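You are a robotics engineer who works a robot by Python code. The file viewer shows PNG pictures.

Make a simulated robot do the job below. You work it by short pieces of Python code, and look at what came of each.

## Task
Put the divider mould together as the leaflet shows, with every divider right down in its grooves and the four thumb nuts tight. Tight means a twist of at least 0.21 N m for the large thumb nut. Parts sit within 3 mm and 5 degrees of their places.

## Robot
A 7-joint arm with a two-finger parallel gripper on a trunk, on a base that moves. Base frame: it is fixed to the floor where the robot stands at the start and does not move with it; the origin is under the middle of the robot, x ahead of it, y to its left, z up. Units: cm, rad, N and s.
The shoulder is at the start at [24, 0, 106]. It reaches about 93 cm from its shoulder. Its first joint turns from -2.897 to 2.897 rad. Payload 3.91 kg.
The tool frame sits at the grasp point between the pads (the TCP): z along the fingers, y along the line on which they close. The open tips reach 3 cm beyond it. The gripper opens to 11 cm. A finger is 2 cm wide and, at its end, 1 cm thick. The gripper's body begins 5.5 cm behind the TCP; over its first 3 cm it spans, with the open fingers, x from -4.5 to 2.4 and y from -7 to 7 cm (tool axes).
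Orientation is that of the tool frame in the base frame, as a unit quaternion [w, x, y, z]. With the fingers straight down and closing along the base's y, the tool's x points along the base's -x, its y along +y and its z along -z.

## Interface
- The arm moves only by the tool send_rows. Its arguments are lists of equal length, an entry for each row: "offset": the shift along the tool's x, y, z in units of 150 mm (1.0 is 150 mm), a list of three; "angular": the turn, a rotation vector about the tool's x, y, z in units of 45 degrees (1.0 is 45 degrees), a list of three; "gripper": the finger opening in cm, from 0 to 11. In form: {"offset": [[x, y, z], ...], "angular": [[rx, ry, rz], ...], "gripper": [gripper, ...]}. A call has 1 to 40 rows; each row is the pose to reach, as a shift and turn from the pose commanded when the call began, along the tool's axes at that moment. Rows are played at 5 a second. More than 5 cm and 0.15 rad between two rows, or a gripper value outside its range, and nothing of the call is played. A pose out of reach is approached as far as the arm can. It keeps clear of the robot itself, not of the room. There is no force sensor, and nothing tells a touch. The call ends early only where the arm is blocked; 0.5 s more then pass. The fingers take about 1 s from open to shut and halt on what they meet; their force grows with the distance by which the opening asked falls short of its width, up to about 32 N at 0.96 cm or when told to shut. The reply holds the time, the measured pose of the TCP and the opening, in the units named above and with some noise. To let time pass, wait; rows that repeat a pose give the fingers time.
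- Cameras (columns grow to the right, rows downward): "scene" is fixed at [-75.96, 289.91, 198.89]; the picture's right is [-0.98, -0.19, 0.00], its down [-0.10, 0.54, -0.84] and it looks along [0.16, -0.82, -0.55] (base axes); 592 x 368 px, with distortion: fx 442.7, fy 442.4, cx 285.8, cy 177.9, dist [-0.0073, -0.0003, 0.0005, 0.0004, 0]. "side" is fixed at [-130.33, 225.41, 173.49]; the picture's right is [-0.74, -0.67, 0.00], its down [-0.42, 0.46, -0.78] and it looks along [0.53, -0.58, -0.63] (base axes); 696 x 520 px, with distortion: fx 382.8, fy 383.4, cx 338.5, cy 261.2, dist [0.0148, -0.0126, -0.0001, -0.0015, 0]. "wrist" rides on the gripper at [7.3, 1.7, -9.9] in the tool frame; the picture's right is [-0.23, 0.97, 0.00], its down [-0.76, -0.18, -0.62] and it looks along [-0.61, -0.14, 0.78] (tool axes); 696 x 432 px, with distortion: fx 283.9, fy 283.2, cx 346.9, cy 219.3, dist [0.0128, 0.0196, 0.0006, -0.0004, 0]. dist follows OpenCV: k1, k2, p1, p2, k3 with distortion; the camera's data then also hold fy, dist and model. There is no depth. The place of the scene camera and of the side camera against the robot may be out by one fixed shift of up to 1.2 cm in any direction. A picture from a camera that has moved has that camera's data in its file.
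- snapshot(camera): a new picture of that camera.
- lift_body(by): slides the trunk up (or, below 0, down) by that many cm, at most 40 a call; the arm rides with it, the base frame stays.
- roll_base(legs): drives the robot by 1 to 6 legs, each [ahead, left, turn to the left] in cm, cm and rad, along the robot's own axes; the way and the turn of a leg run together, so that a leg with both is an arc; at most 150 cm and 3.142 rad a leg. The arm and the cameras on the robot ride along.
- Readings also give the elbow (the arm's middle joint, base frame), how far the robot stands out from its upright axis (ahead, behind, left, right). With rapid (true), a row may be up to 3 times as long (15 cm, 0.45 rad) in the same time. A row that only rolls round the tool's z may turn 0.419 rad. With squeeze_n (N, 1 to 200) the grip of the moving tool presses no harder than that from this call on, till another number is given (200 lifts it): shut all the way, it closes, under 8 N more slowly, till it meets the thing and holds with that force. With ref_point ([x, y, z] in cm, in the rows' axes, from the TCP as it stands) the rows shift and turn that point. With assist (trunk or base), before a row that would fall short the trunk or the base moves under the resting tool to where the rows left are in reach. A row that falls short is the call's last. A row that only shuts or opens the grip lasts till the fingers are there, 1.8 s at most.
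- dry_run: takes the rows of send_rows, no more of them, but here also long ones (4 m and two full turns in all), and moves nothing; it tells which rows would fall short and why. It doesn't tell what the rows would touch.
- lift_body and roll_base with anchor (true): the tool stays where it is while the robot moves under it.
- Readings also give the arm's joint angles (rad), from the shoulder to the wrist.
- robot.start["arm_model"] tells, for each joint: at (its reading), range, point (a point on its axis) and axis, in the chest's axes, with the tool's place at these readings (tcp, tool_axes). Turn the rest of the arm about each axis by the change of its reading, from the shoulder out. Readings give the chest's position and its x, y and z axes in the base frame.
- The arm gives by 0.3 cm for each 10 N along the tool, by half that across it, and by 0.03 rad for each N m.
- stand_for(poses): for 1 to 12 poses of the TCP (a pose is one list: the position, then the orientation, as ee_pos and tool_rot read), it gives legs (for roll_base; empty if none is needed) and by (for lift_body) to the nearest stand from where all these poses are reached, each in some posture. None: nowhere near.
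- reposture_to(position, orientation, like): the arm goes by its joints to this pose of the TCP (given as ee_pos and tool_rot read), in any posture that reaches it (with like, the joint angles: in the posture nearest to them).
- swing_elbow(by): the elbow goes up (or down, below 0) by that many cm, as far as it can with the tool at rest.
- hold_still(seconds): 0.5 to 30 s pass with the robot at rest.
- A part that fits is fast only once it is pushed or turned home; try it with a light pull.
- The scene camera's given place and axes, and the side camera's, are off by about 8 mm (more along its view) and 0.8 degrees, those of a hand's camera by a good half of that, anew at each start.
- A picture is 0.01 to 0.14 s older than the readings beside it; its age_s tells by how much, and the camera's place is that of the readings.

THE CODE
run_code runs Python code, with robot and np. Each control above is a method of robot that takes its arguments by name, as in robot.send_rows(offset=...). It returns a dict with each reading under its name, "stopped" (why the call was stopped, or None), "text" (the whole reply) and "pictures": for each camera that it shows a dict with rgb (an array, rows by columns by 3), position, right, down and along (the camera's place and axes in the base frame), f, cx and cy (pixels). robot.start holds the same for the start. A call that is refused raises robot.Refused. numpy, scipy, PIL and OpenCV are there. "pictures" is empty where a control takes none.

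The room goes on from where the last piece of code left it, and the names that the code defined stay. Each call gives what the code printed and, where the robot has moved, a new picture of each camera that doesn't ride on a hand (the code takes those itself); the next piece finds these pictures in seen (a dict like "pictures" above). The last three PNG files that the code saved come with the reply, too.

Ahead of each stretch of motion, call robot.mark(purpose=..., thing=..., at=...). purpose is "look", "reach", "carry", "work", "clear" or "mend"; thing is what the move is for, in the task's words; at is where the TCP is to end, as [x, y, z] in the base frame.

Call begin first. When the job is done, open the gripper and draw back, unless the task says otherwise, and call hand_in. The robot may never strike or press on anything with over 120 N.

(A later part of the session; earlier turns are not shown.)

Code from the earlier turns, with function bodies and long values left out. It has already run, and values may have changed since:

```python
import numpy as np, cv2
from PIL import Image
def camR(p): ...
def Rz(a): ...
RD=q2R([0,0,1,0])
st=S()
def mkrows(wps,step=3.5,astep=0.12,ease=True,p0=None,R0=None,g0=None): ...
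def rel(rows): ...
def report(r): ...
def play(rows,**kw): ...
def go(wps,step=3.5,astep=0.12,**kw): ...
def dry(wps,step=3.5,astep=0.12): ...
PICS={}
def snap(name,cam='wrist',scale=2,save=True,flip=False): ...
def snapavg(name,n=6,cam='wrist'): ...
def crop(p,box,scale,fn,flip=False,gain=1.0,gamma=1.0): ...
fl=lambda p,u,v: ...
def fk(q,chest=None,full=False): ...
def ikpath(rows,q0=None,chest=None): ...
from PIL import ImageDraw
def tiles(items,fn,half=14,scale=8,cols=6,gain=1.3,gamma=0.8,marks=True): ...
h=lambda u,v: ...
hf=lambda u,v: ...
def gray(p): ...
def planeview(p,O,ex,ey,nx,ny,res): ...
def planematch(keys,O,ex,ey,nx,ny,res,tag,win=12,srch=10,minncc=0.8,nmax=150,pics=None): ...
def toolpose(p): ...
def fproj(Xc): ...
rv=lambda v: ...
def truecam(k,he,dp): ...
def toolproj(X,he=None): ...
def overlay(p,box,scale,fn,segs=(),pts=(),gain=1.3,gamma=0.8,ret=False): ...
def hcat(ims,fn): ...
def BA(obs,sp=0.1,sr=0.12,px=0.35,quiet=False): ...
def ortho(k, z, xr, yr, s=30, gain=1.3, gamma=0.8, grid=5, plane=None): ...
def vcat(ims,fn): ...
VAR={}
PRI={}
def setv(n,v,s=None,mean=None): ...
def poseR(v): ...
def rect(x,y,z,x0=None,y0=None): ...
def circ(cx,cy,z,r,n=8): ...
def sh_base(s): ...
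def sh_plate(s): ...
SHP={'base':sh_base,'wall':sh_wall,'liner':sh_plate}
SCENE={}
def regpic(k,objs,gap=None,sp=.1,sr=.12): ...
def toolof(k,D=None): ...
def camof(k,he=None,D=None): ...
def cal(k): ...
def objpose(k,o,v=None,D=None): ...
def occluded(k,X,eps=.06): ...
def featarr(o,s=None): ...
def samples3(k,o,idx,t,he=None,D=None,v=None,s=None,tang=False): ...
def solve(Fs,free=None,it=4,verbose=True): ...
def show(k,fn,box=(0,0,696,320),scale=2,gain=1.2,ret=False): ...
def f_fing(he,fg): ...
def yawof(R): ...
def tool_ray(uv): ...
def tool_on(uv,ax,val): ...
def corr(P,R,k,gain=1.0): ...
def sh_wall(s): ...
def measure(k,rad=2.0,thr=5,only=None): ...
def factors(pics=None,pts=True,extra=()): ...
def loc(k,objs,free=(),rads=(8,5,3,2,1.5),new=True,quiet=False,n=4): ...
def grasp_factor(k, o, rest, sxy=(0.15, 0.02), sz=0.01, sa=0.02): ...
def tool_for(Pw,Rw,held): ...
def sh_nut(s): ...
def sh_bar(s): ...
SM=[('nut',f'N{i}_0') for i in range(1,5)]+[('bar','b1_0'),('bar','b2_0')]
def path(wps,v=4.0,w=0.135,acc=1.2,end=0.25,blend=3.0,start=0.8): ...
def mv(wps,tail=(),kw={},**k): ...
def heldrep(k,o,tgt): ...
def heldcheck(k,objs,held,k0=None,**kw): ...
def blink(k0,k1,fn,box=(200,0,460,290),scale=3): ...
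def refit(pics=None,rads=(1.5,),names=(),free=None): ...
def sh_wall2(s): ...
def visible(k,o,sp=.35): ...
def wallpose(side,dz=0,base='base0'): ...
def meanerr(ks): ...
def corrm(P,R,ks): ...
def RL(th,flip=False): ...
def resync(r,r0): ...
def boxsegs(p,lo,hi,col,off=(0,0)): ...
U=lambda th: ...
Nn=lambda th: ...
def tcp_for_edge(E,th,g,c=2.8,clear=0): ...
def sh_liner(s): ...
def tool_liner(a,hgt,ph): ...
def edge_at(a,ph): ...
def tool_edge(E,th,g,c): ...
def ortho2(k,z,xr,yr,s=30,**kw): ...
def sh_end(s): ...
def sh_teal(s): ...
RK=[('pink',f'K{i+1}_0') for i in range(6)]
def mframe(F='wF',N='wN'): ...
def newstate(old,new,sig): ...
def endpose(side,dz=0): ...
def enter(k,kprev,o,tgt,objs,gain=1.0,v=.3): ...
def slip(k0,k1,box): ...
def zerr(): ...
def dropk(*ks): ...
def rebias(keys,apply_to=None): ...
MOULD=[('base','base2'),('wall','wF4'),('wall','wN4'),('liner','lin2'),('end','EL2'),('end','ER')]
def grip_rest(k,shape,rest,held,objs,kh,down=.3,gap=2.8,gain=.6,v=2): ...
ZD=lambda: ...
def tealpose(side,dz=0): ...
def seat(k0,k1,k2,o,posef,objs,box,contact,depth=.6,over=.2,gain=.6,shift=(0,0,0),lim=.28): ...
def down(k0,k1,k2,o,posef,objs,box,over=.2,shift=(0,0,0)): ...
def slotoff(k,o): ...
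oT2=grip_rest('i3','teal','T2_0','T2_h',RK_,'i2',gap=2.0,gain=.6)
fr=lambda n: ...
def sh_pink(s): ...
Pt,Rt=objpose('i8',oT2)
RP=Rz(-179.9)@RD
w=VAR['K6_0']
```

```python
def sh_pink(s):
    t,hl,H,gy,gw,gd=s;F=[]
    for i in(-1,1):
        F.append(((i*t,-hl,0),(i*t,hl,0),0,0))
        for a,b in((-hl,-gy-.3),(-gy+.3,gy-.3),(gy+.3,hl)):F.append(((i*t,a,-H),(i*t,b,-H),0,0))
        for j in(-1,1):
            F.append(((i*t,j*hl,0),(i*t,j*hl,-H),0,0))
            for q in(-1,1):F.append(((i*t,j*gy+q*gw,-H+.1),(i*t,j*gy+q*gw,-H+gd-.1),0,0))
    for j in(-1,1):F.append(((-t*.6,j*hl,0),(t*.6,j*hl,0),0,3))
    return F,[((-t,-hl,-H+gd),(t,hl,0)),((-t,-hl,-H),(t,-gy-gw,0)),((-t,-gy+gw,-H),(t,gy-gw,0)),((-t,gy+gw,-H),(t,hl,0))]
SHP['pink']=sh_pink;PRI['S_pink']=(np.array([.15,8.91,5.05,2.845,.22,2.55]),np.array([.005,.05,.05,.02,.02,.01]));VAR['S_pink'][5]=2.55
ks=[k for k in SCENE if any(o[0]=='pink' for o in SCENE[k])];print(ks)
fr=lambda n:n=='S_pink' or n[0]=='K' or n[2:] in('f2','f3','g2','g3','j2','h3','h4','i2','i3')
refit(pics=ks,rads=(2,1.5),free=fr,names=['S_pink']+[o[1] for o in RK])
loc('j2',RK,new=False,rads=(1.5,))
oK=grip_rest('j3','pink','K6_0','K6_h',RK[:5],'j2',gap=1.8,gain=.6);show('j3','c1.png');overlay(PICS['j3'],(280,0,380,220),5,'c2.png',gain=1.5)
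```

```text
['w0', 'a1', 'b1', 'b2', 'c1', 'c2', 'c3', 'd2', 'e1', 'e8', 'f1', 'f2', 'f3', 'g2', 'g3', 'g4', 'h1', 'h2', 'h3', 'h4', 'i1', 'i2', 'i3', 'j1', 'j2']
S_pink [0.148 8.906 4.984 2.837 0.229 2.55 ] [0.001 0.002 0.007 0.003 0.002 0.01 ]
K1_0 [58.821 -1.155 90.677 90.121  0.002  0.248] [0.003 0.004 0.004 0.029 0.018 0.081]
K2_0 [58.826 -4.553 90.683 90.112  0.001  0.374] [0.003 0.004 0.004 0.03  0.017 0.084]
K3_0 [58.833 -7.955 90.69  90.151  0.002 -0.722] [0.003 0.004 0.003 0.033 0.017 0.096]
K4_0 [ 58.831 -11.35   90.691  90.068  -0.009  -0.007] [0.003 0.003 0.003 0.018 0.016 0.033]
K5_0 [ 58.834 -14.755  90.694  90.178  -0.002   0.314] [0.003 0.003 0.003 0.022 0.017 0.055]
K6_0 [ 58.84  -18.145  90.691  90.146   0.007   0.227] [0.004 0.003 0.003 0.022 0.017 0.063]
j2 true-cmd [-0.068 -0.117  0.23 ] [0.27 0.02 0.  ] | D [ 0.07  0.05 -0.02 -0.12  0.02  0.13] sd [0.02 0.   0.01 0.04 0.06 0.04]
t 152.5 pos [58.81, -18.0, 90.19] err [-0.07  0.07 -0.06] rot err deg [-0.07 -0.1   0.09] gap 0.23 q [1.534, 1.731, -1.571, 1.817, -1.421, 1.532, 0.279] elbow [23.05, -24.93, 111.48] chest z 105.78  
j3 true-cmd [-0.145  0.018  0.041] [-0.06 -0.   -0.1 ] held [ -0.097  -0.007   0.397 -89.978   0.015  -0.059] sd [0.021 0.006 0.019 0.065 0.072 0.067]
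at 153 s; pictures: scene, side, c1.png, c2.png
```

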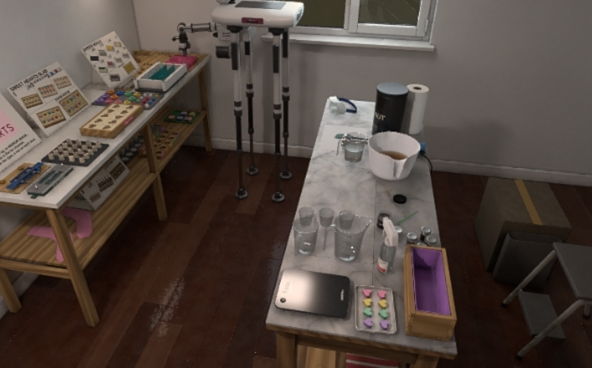

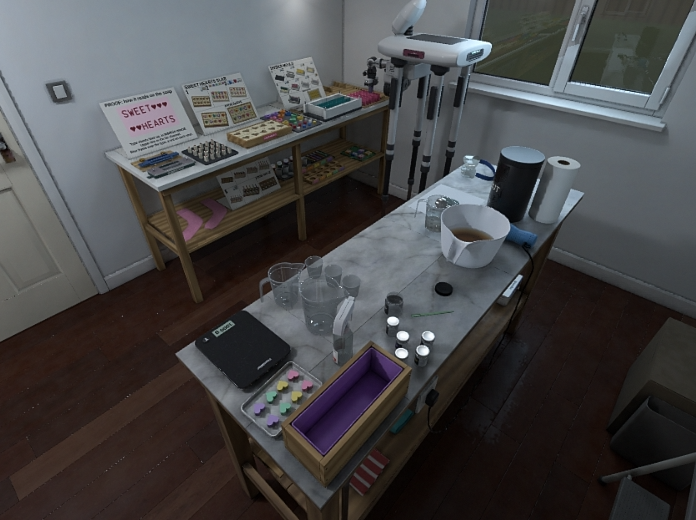

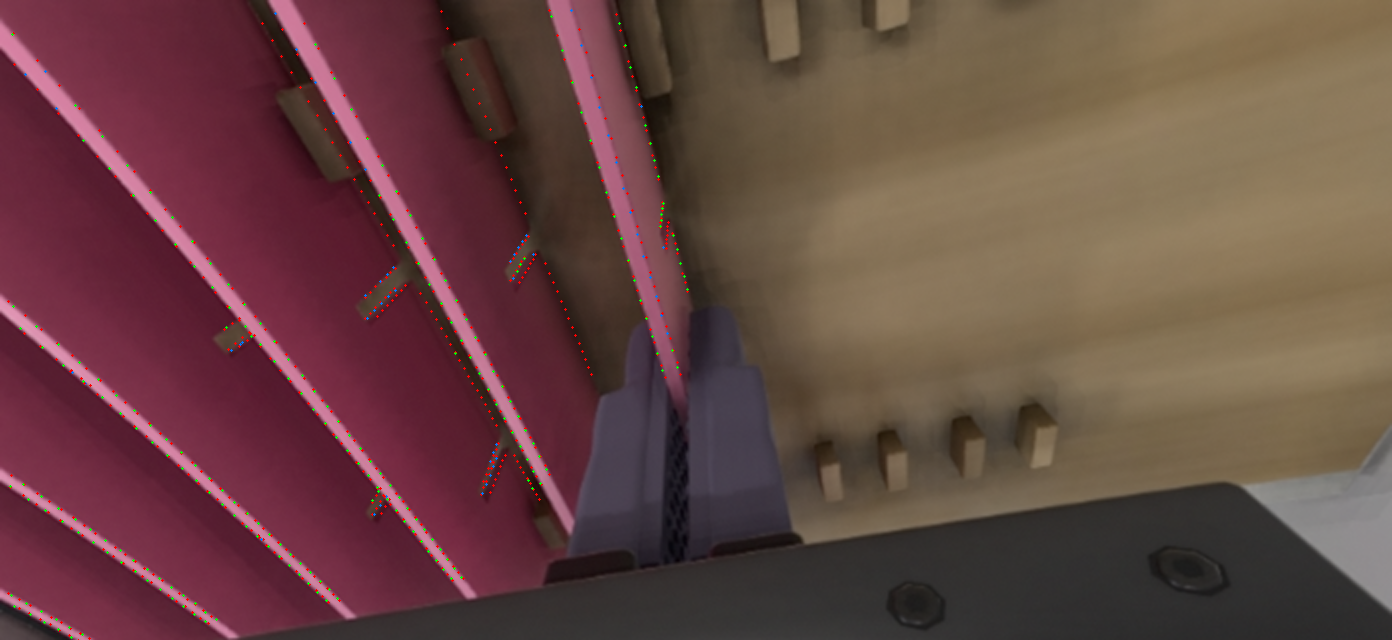

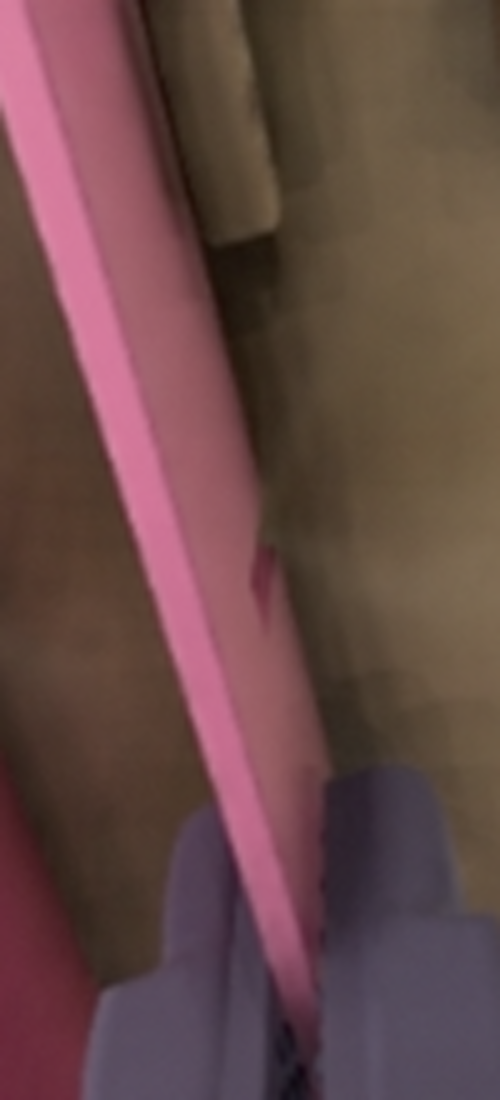

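```python
hcat([show('j3',None,(165,120,215,170),10,1.8,True),show('j3',None,(228,205,268,255),10,1.8,True),show('j3',None,(315,90,350,140),10,1.6,True)],'c1.png')
p=cal('j3');w=VAR['K4_0']
def faceview(k,o,side,yr,zr,s=60,gain=1.8):
    P,R=objpose(k,o);t=VAR['S_'+o[0]][0];p=cal(k)
    ys=yr[0]+(np.arange(int((yr[1]-yr[0])*s))+.5)/s;zs=zr[1]-(np.arange(int((zr[1]-zr[0])*s))+.5)/s;Y,Z=np.meshgrid(ys,zs)
    X=np.stack([np.full_like(Y,side*t),Y,Z],-1)@R.T+P;uv=fproj((X.reshape(-1,3)-p['position'])@camR(p)).reshape(*Y.shape,2).astype(np.float32)
    a=cv2.remap(p['rgbf'],uv[...,0],uv[...,1],cv2.INTER_CUBIC);im=Image.fromarray((np.clip(a*gain/255,0,1)**.8*255).astype(np.uint8));d=ImageDraw.Draw(im)
    gy,gw=VAR['S_pink'][3:5]
    for y in(-gy-gw,-gy+gw,gy-gw,gy+gw):
        for z in np.arange(-5,-2.5,.25):d.point(((y-yr[0])*s-.5,(zr[1]-z)*s-.5),fill=(0,255,0))
    return im
vcat([faceview('j3',('pink',n),-1,(-5,5),(-5.5,-1.5),80) for n in('K5_0','K4_0')]+[faceview('j3',oK,-1,(-5,5),(-5.5,-1.5),80)],'c2.png')
```

```text
at 153 s; pictures: c1.png, c2.png
```

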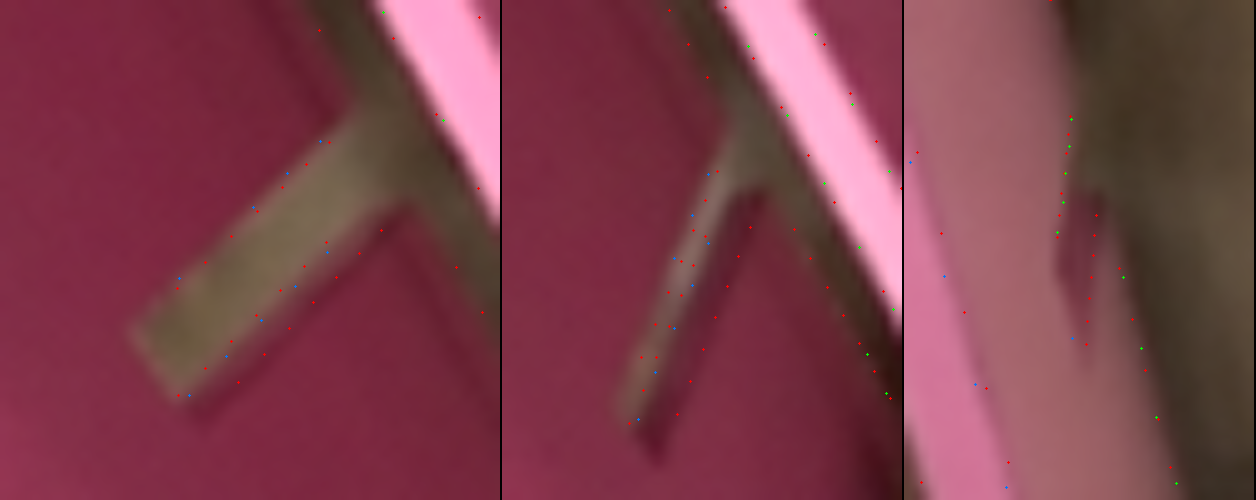

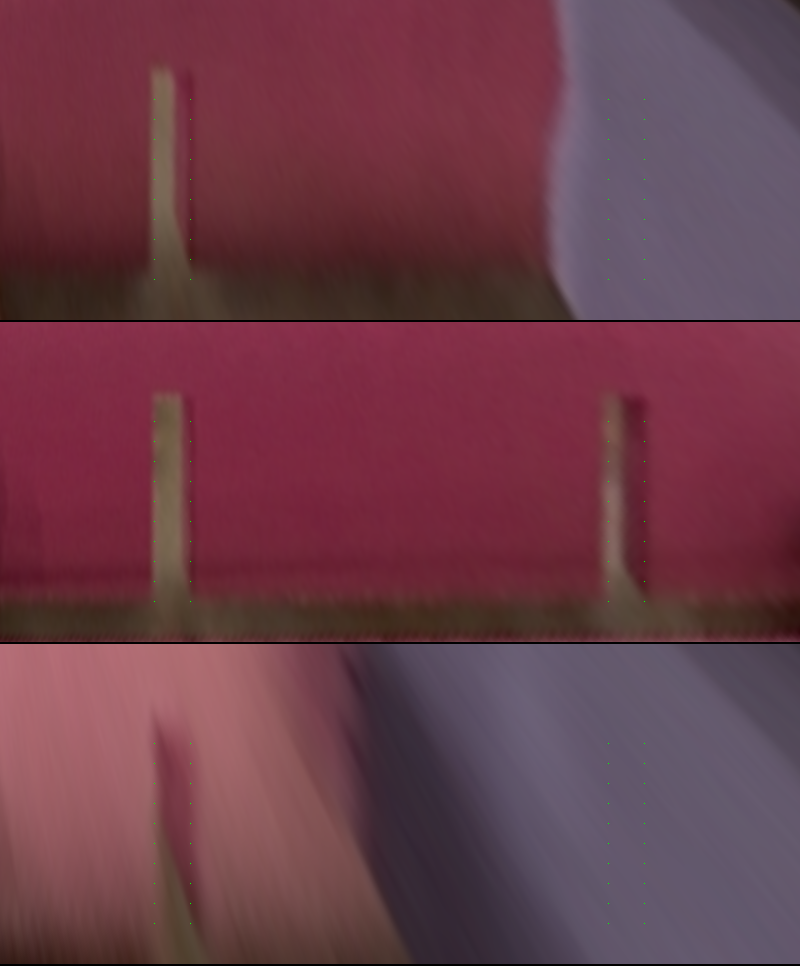

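```python
def pinkpose(i,dz=0,yo=.035):
    a=VAR[MOULD[2][1]];b=VAR[MOULD[1][1]];y=(i-2.5)*VAR['S_wall'][5]
    pa=a[:3]+Rz(a[3]-180)@[0,y,0];pb=b[:3]+Rz(b[3])@[0,y,0];d=pb-pa;yaw=np.degrees(np.arctan2(d[1],d[0]))
    tx=np.mean([(VAR[n][:3]+Rz(VAR[n][3])@[0,y,0])[0] for n in(MOULD[6][1],MOULD[7][1])])
    P=pa+d*(tx-pa[0])/d[0];P[1]+=yo;P[2]=92.495+dz;return P,Rz(yaw+90)
def carry_pink(k,i,o,name):
    P,R=tool_for(*pinkpose(i,5.75),o[1]);robot.mark(purpose='carry',thing=name,at=[round(P[0],1),round(P[1],1),92.1])
    mv([(st.p+[0,0,10.3],None,0,2.5),([P[0],P[1],100.6],R,0),(P,R,0,1.2)],blend=1.8)
    loc(k,MOULD+[o]);show(k,'c2.png');return heldrep(k,o,pinkpose(i,5.75))
carry_pink('j4',3,oK,'cross divider 1')
```

```text
t 156.9 pos [59.25, 25.65, 97.83] err [-0.05  0.22 -0.02] rot err deg [ 0.17 -0.21 -0.13] gap 0.23 q [0.705, 1.918, -1.454, 1.988, -1.211, 1.529, 1.295] elbow [46.25, -8.5, 118.39] chest z 105.81  
j4 true-cmd [-0.047  0.123  0.141] [ 0.36 -0.14 -0.3 ] | D [ 0.03  0.    0.16  0.15  0.16 -0.06] sd [0.   0.   0.   0.02 0.03 0.01]
held - target [-0.048  0.12   0.141] [ 0.36 -0.14 -0.3 ]
at 157 s; pictures: scene, side, c2.png
```

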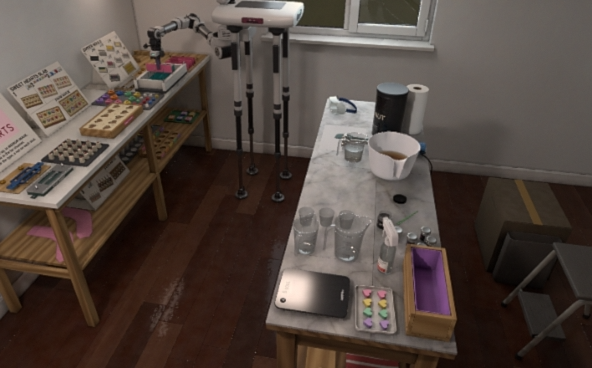

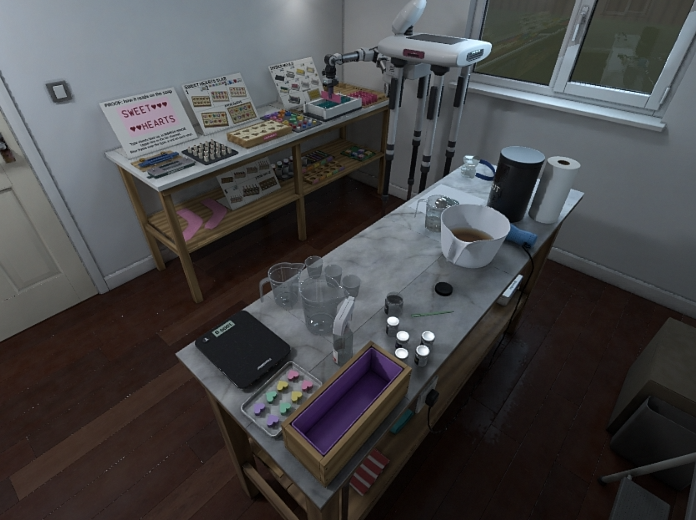

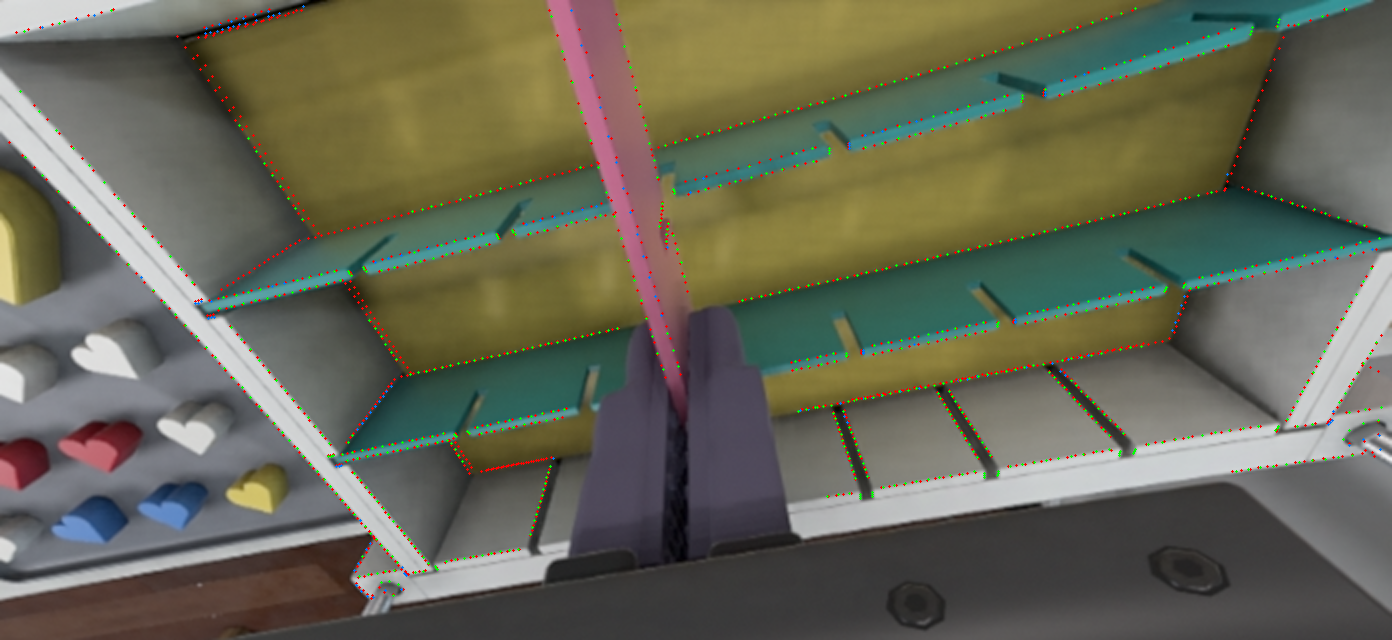

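```python
fr=lambda n:n in('wF4','wN4','lin2','ER','EL2','base2','TN','TF') or n[2:] in('h1','h2','h5','h7','i1','i4','i5','j1','j4')
refit(pics=['h1','h2','h5','h7','i1','i4','i5','j1','j4'],rads=(2,1.5),free=fr,names=['wF4','wN4','lin2','ER','EL2','TN','TF'])
print([slotoff('j4',('teal',n)) for n in('TN','TF')])
loc('j4',MOULD+[oK],new=False,rads=(1.5,));heldrep('j4',oK,pinkpose(3,5.75))
def depthcheck(k,o,posef,objs,want):
    loc(k,objs+[o],rads=(5,3,2,1.5),quiet=True);dp,de=heldrep(k,o,posef(want));print('   true-cmd',PICS[k]['err'][0].round(2),PICS[k]['err'][1].round(2));return dp,de
def lower(k,kprev,o,posef,objs,dz,gain=1.,v=.3,fast=None):
    P,R=tool_for(*posef(dz),o[1]);dp,de=meanerr(kprev);P=P-gain*dp;R=rv(-gain*np.radians(de))@R
    z=st.p[2];mv([([P[0],P[1],min(z-.05,P[2]+.8)],R,0,fast or .6),(P,R,0,v)],start=.5,blend=.15,end=.2)
    return depthcheck(k,o,posef,objs,dz)
pf=lambda dz:pinkpose(3,dz)
dp,de=lower('j5',['j4'],oK,pf,MOULD,4.45,gain=.65);print(slip('j4','j5',(322,100,342,130)));show('j5','c1.png')
```

```text
wF4 [68.993 23.332 92.562  0.339 -0.    -0.024] [0.005 0.003 0.004 0.013 0.001 0.038]
wN4 [ 49.843  23.216  92.58  180.325  -0.     -0.058] [0.006 0.005 0.004 0.018 0.001 0.05 ]
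lin2 [59.436 23.096 87.374  0.249  0.     0.   ] [0.005 0.009 0.001 0.022 0.001 0.001]
ER [ 59.538   7.591  92.537 -89.678  -0.233  -0.557] [0.005 0.007 0.011 0.052 0.08  0.079]
EL2 [59.268 38.925 92.568 90.162  0.041 -0.635] [0.012 0.018 0.016 0.074 0.046 0.125]
TN [56.561 23.3   92.493  0.465 -0.059  0.403] [0.007 0.006 0.008 0.032 0.045 0.132]
TF [62.293 23.349 92.492  0.476  0.013  0.136] [0.006 0.007 0.009 0.023 0.045 0.13 ]
[np.float64(0.043590982865115535), np.float64(0.05760040762393004)]
j4 true-cmd [-0.049  0.14   0.123] [ 0.32 -0.16 -0.31] | D [ 0.02  0.02  0.14  0.11  0.14 -0.07] sd [0.   0.   0.   0.02 0.02 0.01]
held - target [-0.057  0.124  0.123] [ 0.32 -0.16 -0.27]
t 157.9 pos [59.24, 25.4, 96.49] err [-0.1   0.05  0.02] rot err deg [ 0.38 -0.32 -0.29] gap 0.23 q [0.705, 1.887, -1.473, 2.004, -1.25, 1.52, 1.306] elbow [46.38, -8.46, 117.55] chest z 106.04  
held - target [-0.039 -0.008  0.109] [ 0.29 -0.19 -0.23]
   true-cmd [-0.07  0.09  0.19] [ 0.49 -0.3  -0.43]
(np.float64(-0.08), np.float64(0.93), 0.48)
at 158 s; pictures: scene, side, c1.png
```

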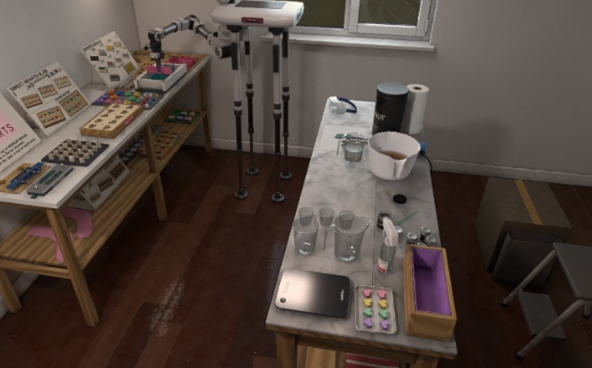

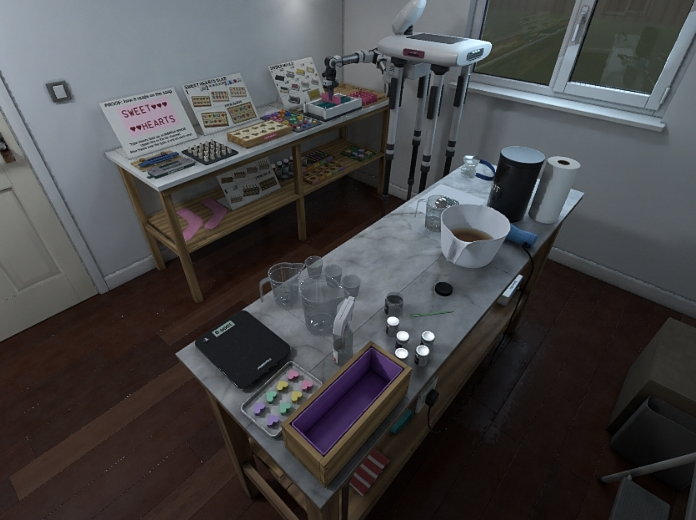

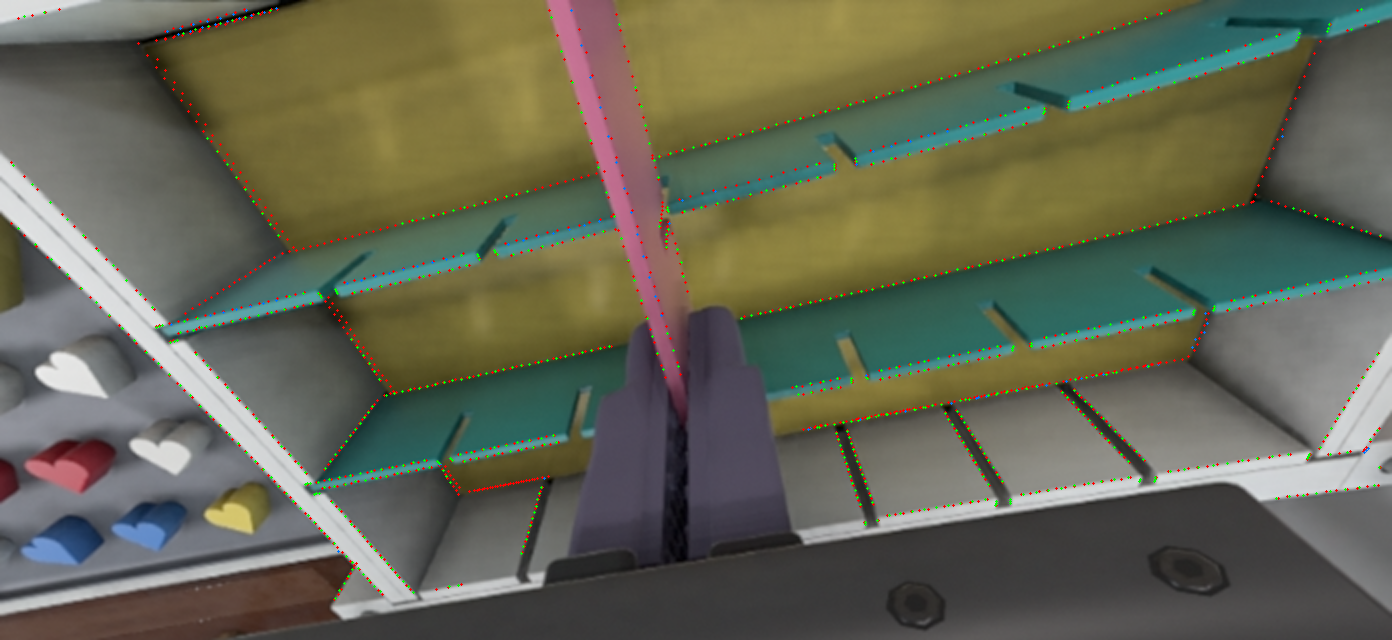

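```python
def pinkedge(k,rows=(8,60,140)):
    a=PICS[k]['rgbf'];c=a[...,0]+a[...,2]-2*a[...,1];out=[]
    for r in rows:
        x0=int(275+r*.3);pr=c[r-3:r+4,x0-8:x0+8].mean(0);g=np.gradient(pr);j=int(np.clip(np.argmax(g),1,14));out.append(round(float(x0-8+j+.5*(g[j-1]-g[j+1])/(g[j-1]-2*g[j]+g[j+1])),2))
    return np.array(out)
print(pinkedge('j3'),pinkedge('j4'),pinkedge('j5'))
dp,de=lower('j6',['j5','j5','j4'],oK,pf,MOULD,1.85,gain=1,fast=1.0);print(pinkedge('j6'));show('j6','c1.png')
```

```text
[275.42 291.83 317.05] [275.21 291.77 317.18] [275.2  291.73 317.1 ]
t 159.4 pos [59.21, 25.44, 93.63] err [-0.16  0.1  -0.15] rot err deg [ 0.03 -0.12 -0.14] gap 0.23 q [0.691, 1.861, -1.531, 2.018, -1.293, 1.491, 1.311] elbow [46.97, -8.13, 116.67] chest z 106.04  
held - target [-0.031  0.016 -0.137] [-0.35  0.18  0.18]
   true-cmd [-0.09  0.12  0.03] [ 0.08 -0.07 -0.21]
[275.44 291.98 317.25]
at 159 s; pictures: scene, side, c1.png
```

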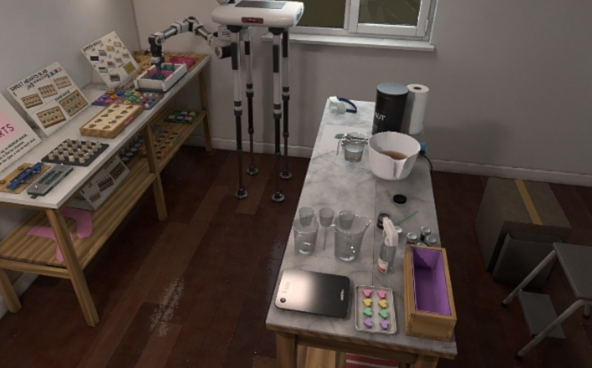

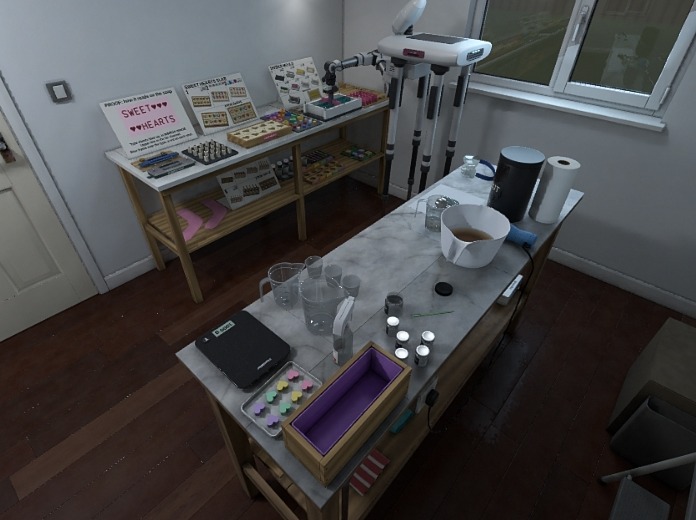

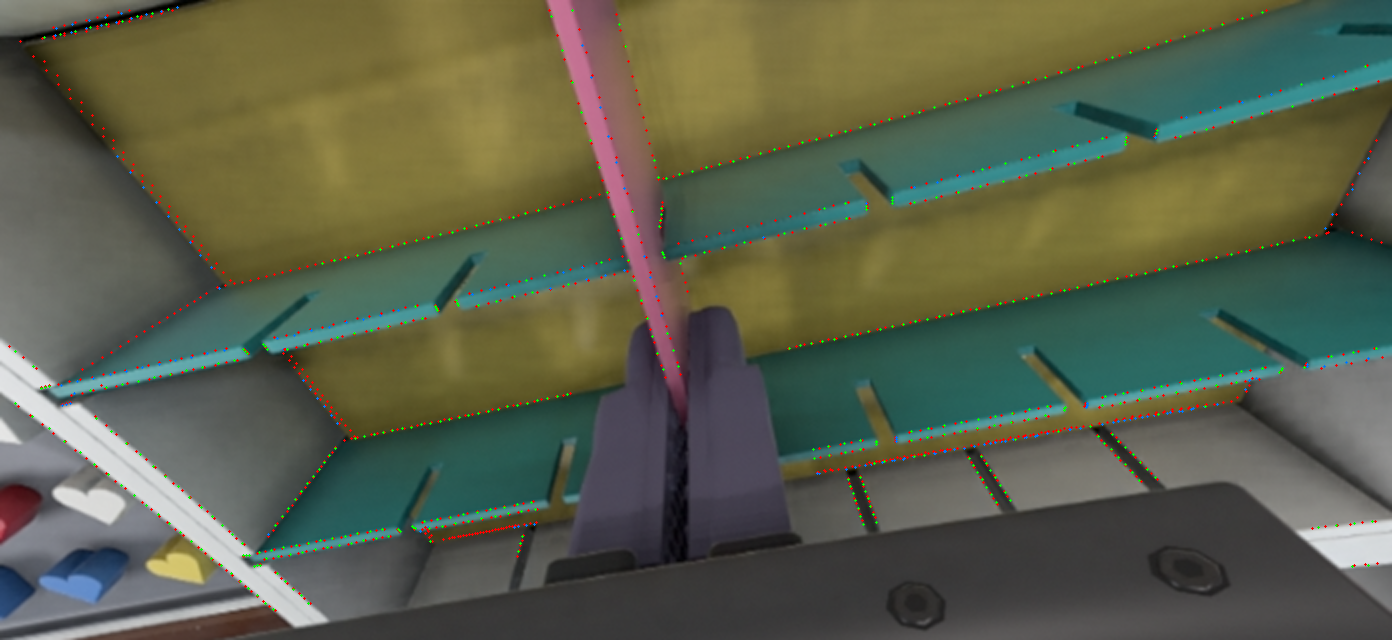

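```python
def finish_pink(k,kprev,o,i,name):
    P,R=corrm(*tool_for(*pinkpose(i,-.22),o[1]),kprev);mv([([st.p[0],st.p[1],P[2]],None,0)],v=1.0,start=.5)
    dp,de=depthcheck(k,o,lambda dz:pinkpose(i,dz),MOULD,0);print('edge',pinkedge(k));return dp
def let_go(k,o,name,var):
    Pt,Rt=objpose(k,o);robot.mark(purpose='clear',thing=name,at=[round(Pt[0],1),round(Pt[1],1),99])
    play([(st.p+[0,0,.2],st.R,2)])
    setv(var,[Pt[0],Pt[1],92.495,np.degrees(np.arctan2(Rt[1,0],Rt[0,0])),0,0],[.08,.08,.05,.25,.1,1]);MOULD.append(('pink',var))
def fetch_pink(n,tag,name):
    w=VAR[f'K{n}_0'];robot.mark(purpose='reach',thing=name,at=[round(w[0],1),round(w[1],1),90.4])
    mv([([st.p[0],st.p[1],99.5],None,2),([w[0],w[1],99.5],RP,2),([w[0],w[1],94.7],RP,2)],blend=2.5)
    lm=RK[:n-1]+(MOULD if n<=4 else [])
    loc(tag+'1',lm+[RK[n-1]])
    o=grip_rest(tag+'2','pink',f'K{n}_0',f'K{n}_h',lm,tag+'1',gap=1.8,gain=.6);show(tag+'2','c3.png');return o
dp=finish_pink('j7',['j5','j6'],oK,3,'');show('j7','c1.png')
if dp[2]<.12:
    let_go('j7',oK,'cross divider 1','P3');dropk('j5','j6','j7')
    oK=fetch_pink(5,'k','cross divider 2')
    carry_pink('k3',2,oK,'cross divider 2');print(pinkedge('k2'),pinkedge('k3'))
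```

```text
t 160.4 pos [59.33, 25.51, 92.01] err [-0.04  0.17  0.24] rot err deg [ 0.15 -0.35  0.09] gap 0.23 q [0.691, 1.84, -1.564, 2.028, -1.328, 1.464, 1.316] elbow [47.29, -8.52, 115.74] chest z 106.06  
held - target [-0.016 -0.023 -0.018] [-0.21  0.01  0.28]
   true-cmd [-0.08  0.08  0.31] [ 0.22 -0.24 -0.11]
edge [275.55 291.96 316.64]
t 161.2 pos [59.32, 25.51, 92.0] err [-0.05  0.17  0.03] rot err deg [ 0.15 -0.24  0.09] gap 2.01 q [0.691, 1.84, -1.564, 2.03, -1.326, 1.464, 1.316] elbow [47.39, -8.31, 115.7] chest z 106.04  
t 165.1 pos [58.68, -14.61, 94.43] err [-0.15  0.14 -0.27] rot err deg [-0.11 -0.11  0.01] gap 2.01 q [1.508, 1.696, -1.431, 1.866, -1.412, 1.665, 0.374] elbow [24.11, -24.66, 110.78] chest z 105.94  
k1 true-cmd [-0.094  0.081 -0.043] [-0.39 -0.13  0.02] | D [-0.02 -0.09  0.09 -0.28 -0.03  0.07] sd [0.02 0.01 0.01 0.05 0.07 0.04]
t 167.0 pos [58.61, -14.8, 90.45] err [-0.28  0.    0.03] rot err deg [0.23 0.15 0.06] gap 0.22 q [1.511, 1.646, -1.497, 1.876, -1.468, 1.616, 0.368] elbow [24.09, -24.84, 108.89] chest z 105.94  
k2 true-cmd [-0.18  -0.074  0.113] [ 0.14  0.09 -0.07] held [ -0.125  -0.017   0.16  -89.96   -0.169   0.189] sd [0.023 0.006 0.022 0.066 0.076 0.07 ]
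t 171.0 pos [59.29, 21.31, 98.1] err [-0.03  0.16  0.02] rot err deg [ 0.27 -0.05 -0.08] gap 0.23 q [0.826, 1.913, -1.436, 2.025, -1.201, 1.531, 1.213] elbow [43.87, -11.39, 118.48] chest z 106.08  
k3 true-cmd [-0.012  0.127  0.12 ] [ 0.29  0.1  -0.16] | D [-0.03 -0.04  0.03 -0.01  0.11  0.03] sd [0.   0.   0.   0.02 0.02 0.01]
held - target [-0.011  0.126  0.12 ] [ 0.29  0.1  -0.16]
[277.09 293.29 318.23] [276.41 292.94 318.16]
at 171 s; pictures: scene, side, c1.png, c3.png, c2.png
```

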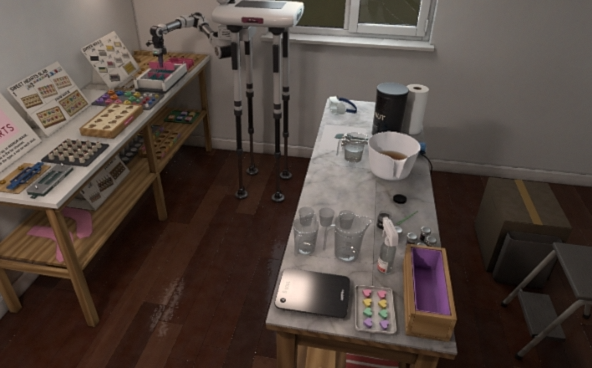

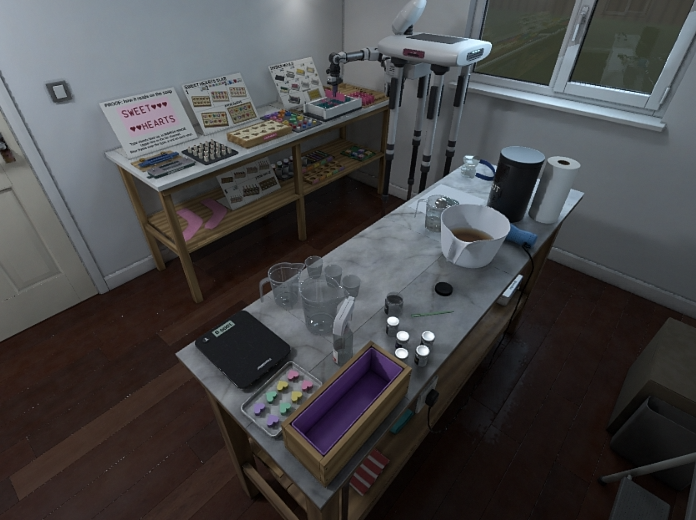

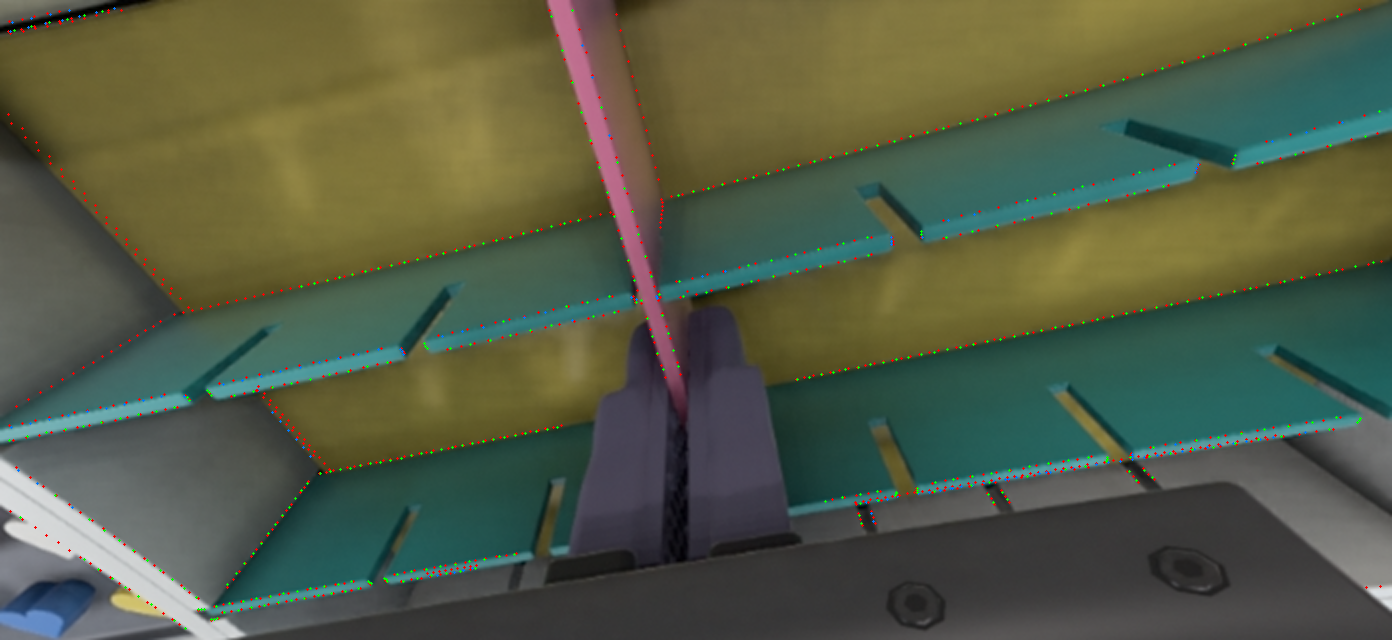

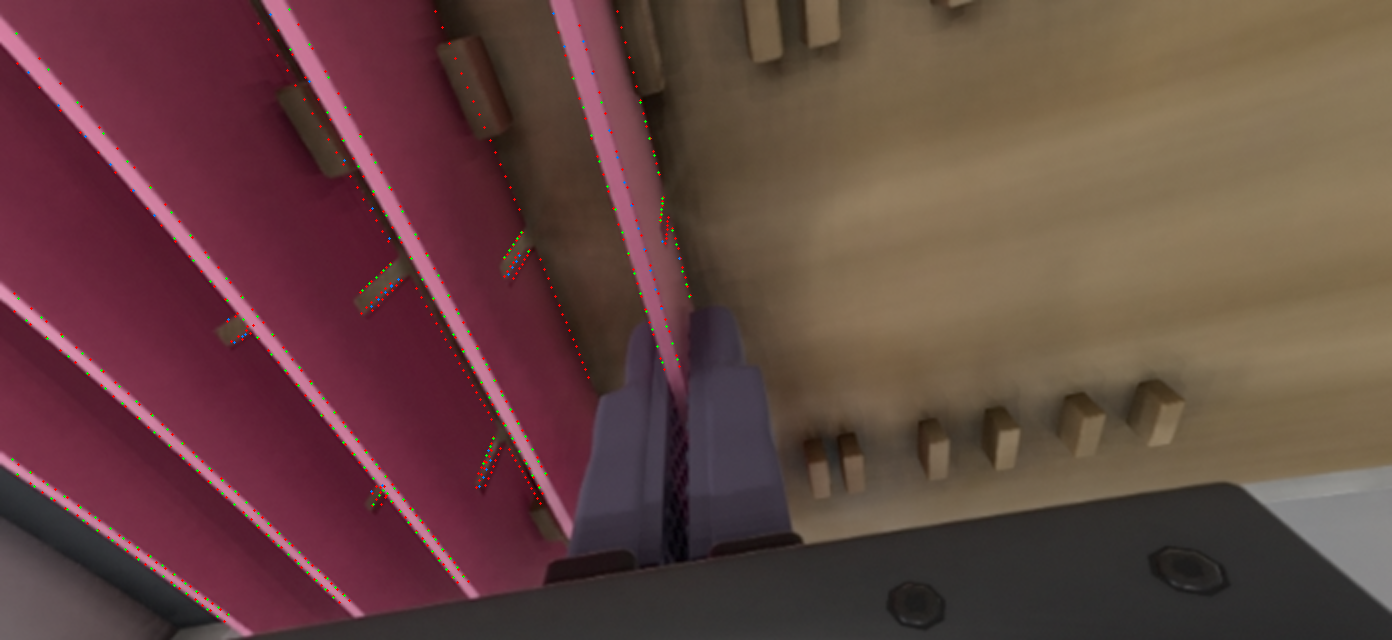

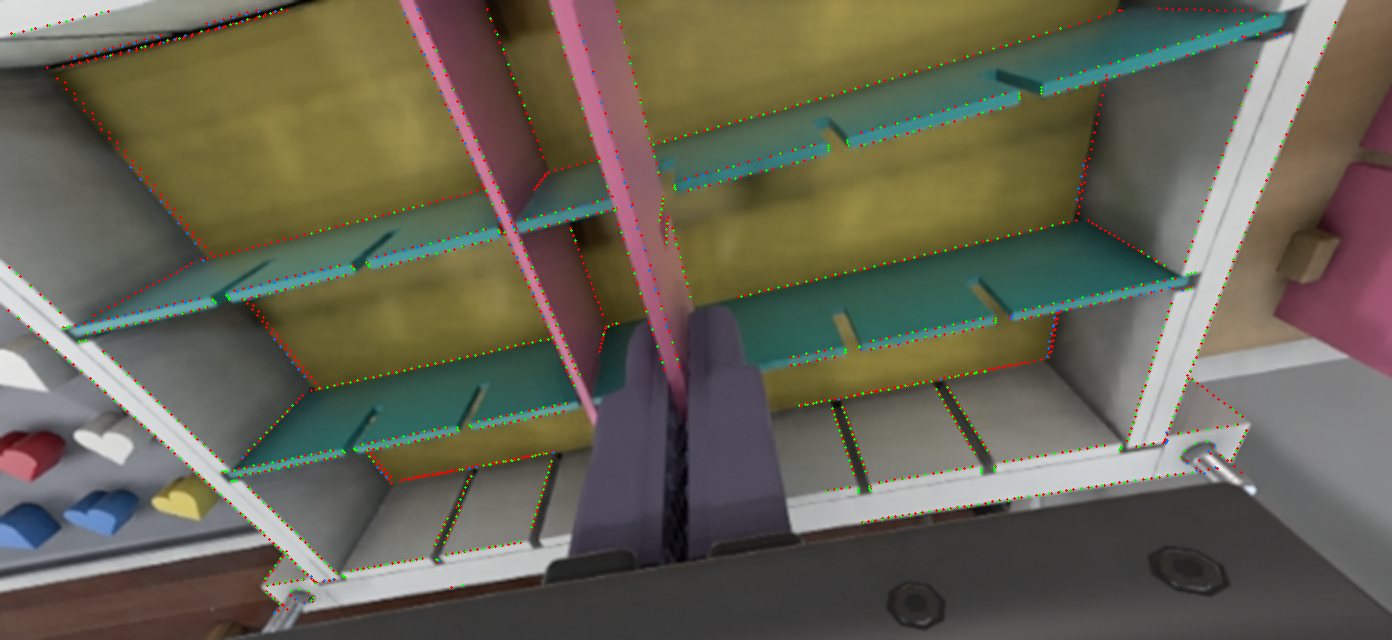

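```python
HIST=['j4','j5','j6']
def insert_pink(tag,i,o,var,name):
    pf=lambda dz:pinkpose(i,dz);k0=tag+'3';e0=pinkedge(k0)
    def ok(k,dp):
        e=pinkedge(k)-e0;good=dp[2]<.3 and np.abs(e).max()<1.0;print('   edge shift',e.round(2),'OK' if good else 'BLOCKED?')
        if not good:show(k,'c1.png')
        return good
    dp,de=lower(tag+'4',[k0]*3+HIST[-3:],o,pf,MOULD,4.45)
    if not ok(tag+'4',dp):return False
    dp,de=lower(tag+'5',[tag+'4']*2+[k0]+HIST[-2:],o,pf,MOULD,1.85,fast=1.0)
    if not ok(tag+'5',dp):return False
    HIST.extend([k0,tag+'4',tag+'5'])
    dp=finish_pink(tag+'6',[tag+'4',tag+'5'],o,i,name);show(tag+'6','c1.png')
    if not(dp[2]<.12 and ok(tag+'6',dp)):return False
    let_go(tag+'6',o,name,var);dropk(tag+'4',tag+'5',tag+'6');return True
if insert_pink('k',2,oK,'P2','cross divider 2'):
    oK=fetch_pink(4,'l','cross divider 3')
    carry_pink('l3',4,oK,'cross divider 3')
```

```text
t 172.1 pos [59.26, 21.12, 96.65] err [-0.1   0.09 -0.02] rot err deg [ 0.11 -0.21 -0.31] gap 0.23 q [0.824, 1.902, -1.464, 2.04, -1.227, 1.513, 1.222] elbow [44.04, -11.58, 118.25] chest z 106.08  
held - target [-0.066 -0.015  0.05 ] [-0.2  -0.03 -0.14]
   true-cmd [-0.11  0.11  0.17] [ 0.09 -0.07 -0.38]
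   edge shift [ 0.06  0.07 -0.02] OK
t 173.4 pos [59.25, 21.13, 94.09] err [-0.15  0.09  0.04] rot err deg [ 0.02 -0.25 -0.27] gap 0.23 q [0.817, 1.862, -1.508, 2.058, -1.285, 1.491, 1.234] elbow [44.34, -11.63, 116.63] chest z 105.96  
held - target [ 0.02  -0.025  0.051] [-0.28 -0.09 -0.06]
   true-cmd [-0.06  0.08  0.19] [-0.07 -0.17 -0.37]
   edge shift [-0.12 -0.1  -0.08] OK
t 174.3 pos [59.39, 21.08, 92.19] err [-0.01  0.04  0.25] rot err deg [ 0.02 -0.14 -0.27] gap 0.23 q [0.812, 1.841, -1.548, 2.066, -1.321, 1.464, 1.243] elbow [44.78, -11.64, 115.79] chest z 105.98  
held - target [ 0.038 -0.023 -0.042] [-0.24 -0.11 -0.07]
   true-cmd [-0.04  0.08  0.35] [-0.03 -0.19 -0.38]
edge [276.22 292.9  317.44]
   edge shift [-0.19 -0.04 -0.72] OK
t 174.9 pos [59.35, 21.14, 91.98] err [-0.05  0.1  -0.16] rot err deg [-0.09 -0.14  0.19] gap 2.03 q [0.81, 1.84, -1.552, 2.068, -1.323, 1.463, 1.236] elbow [44.85, -11.68, 115.78] chest z 106.02  
t 178.3 pos [58.72, -11.18, 94.22] err [-0.11  0.17 -0.48] rot err deg [ 0.   -0.23  0.24] gap 2.03 q [1.48, 1.726, -1.442, 1.925, -1.381, 1.635, 0.459] elbow [25.15, -24.42, 111.59] chest z 105.69  
l1 true-cmd [-0.091  0.055 -0.233] [0.01 0.   0.09] | D [-0.02 -0.11 -0.    0.01  0.09 -0.01] sd [0.01 0.   0.01 0.03 0.05 0.03]
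t 179.9 pos [58.68, -11.34, 90.47] err [-0.21  0.04 -0.06] rot err deg [ 0.12  0.   -0.24] gap 0.22 q [1.482, 1.681, -1.511, 1.946, -1.447, 1.585, 0.473] elbow [25.07, -24.17, 109.74] chest z 105.69  
l2 true-cmd [-0.179  0.029 -0.063] [ 0.03  0.1  -0.36] held [ -0.132  -0.021   0.222 -89.917  -0.103  -0.011] sd [0.02  0.006 0.018 0.065 0.066 0.068]
t 184.1 pos [59.14, 29.84, 98.08] err [-0.1   0.12  0.06] rot err deg [ 0.36 -0.1   0.08] gap 0.23 q [0.583, 1.901, -1.466, 1.93, -1.223, 1.546, 1.358] elbow [48.55, -4.62, 117.82] chest z 105.95  
l3 true-cmd [-0.004  0.164  0.021] [ 0.27  0.21 -0.1 ] | D [-0.    0.14  0.   -0.02  0.2   0.08] sd [0.   0.   0.   0.02 0.03 0.01]
held - target [-0.003  0.163  0.021] [ 0.27  0.21 -0.1 ]
at 184 s; pictures: scene, side, c1.png, c3.png, c2.png
```

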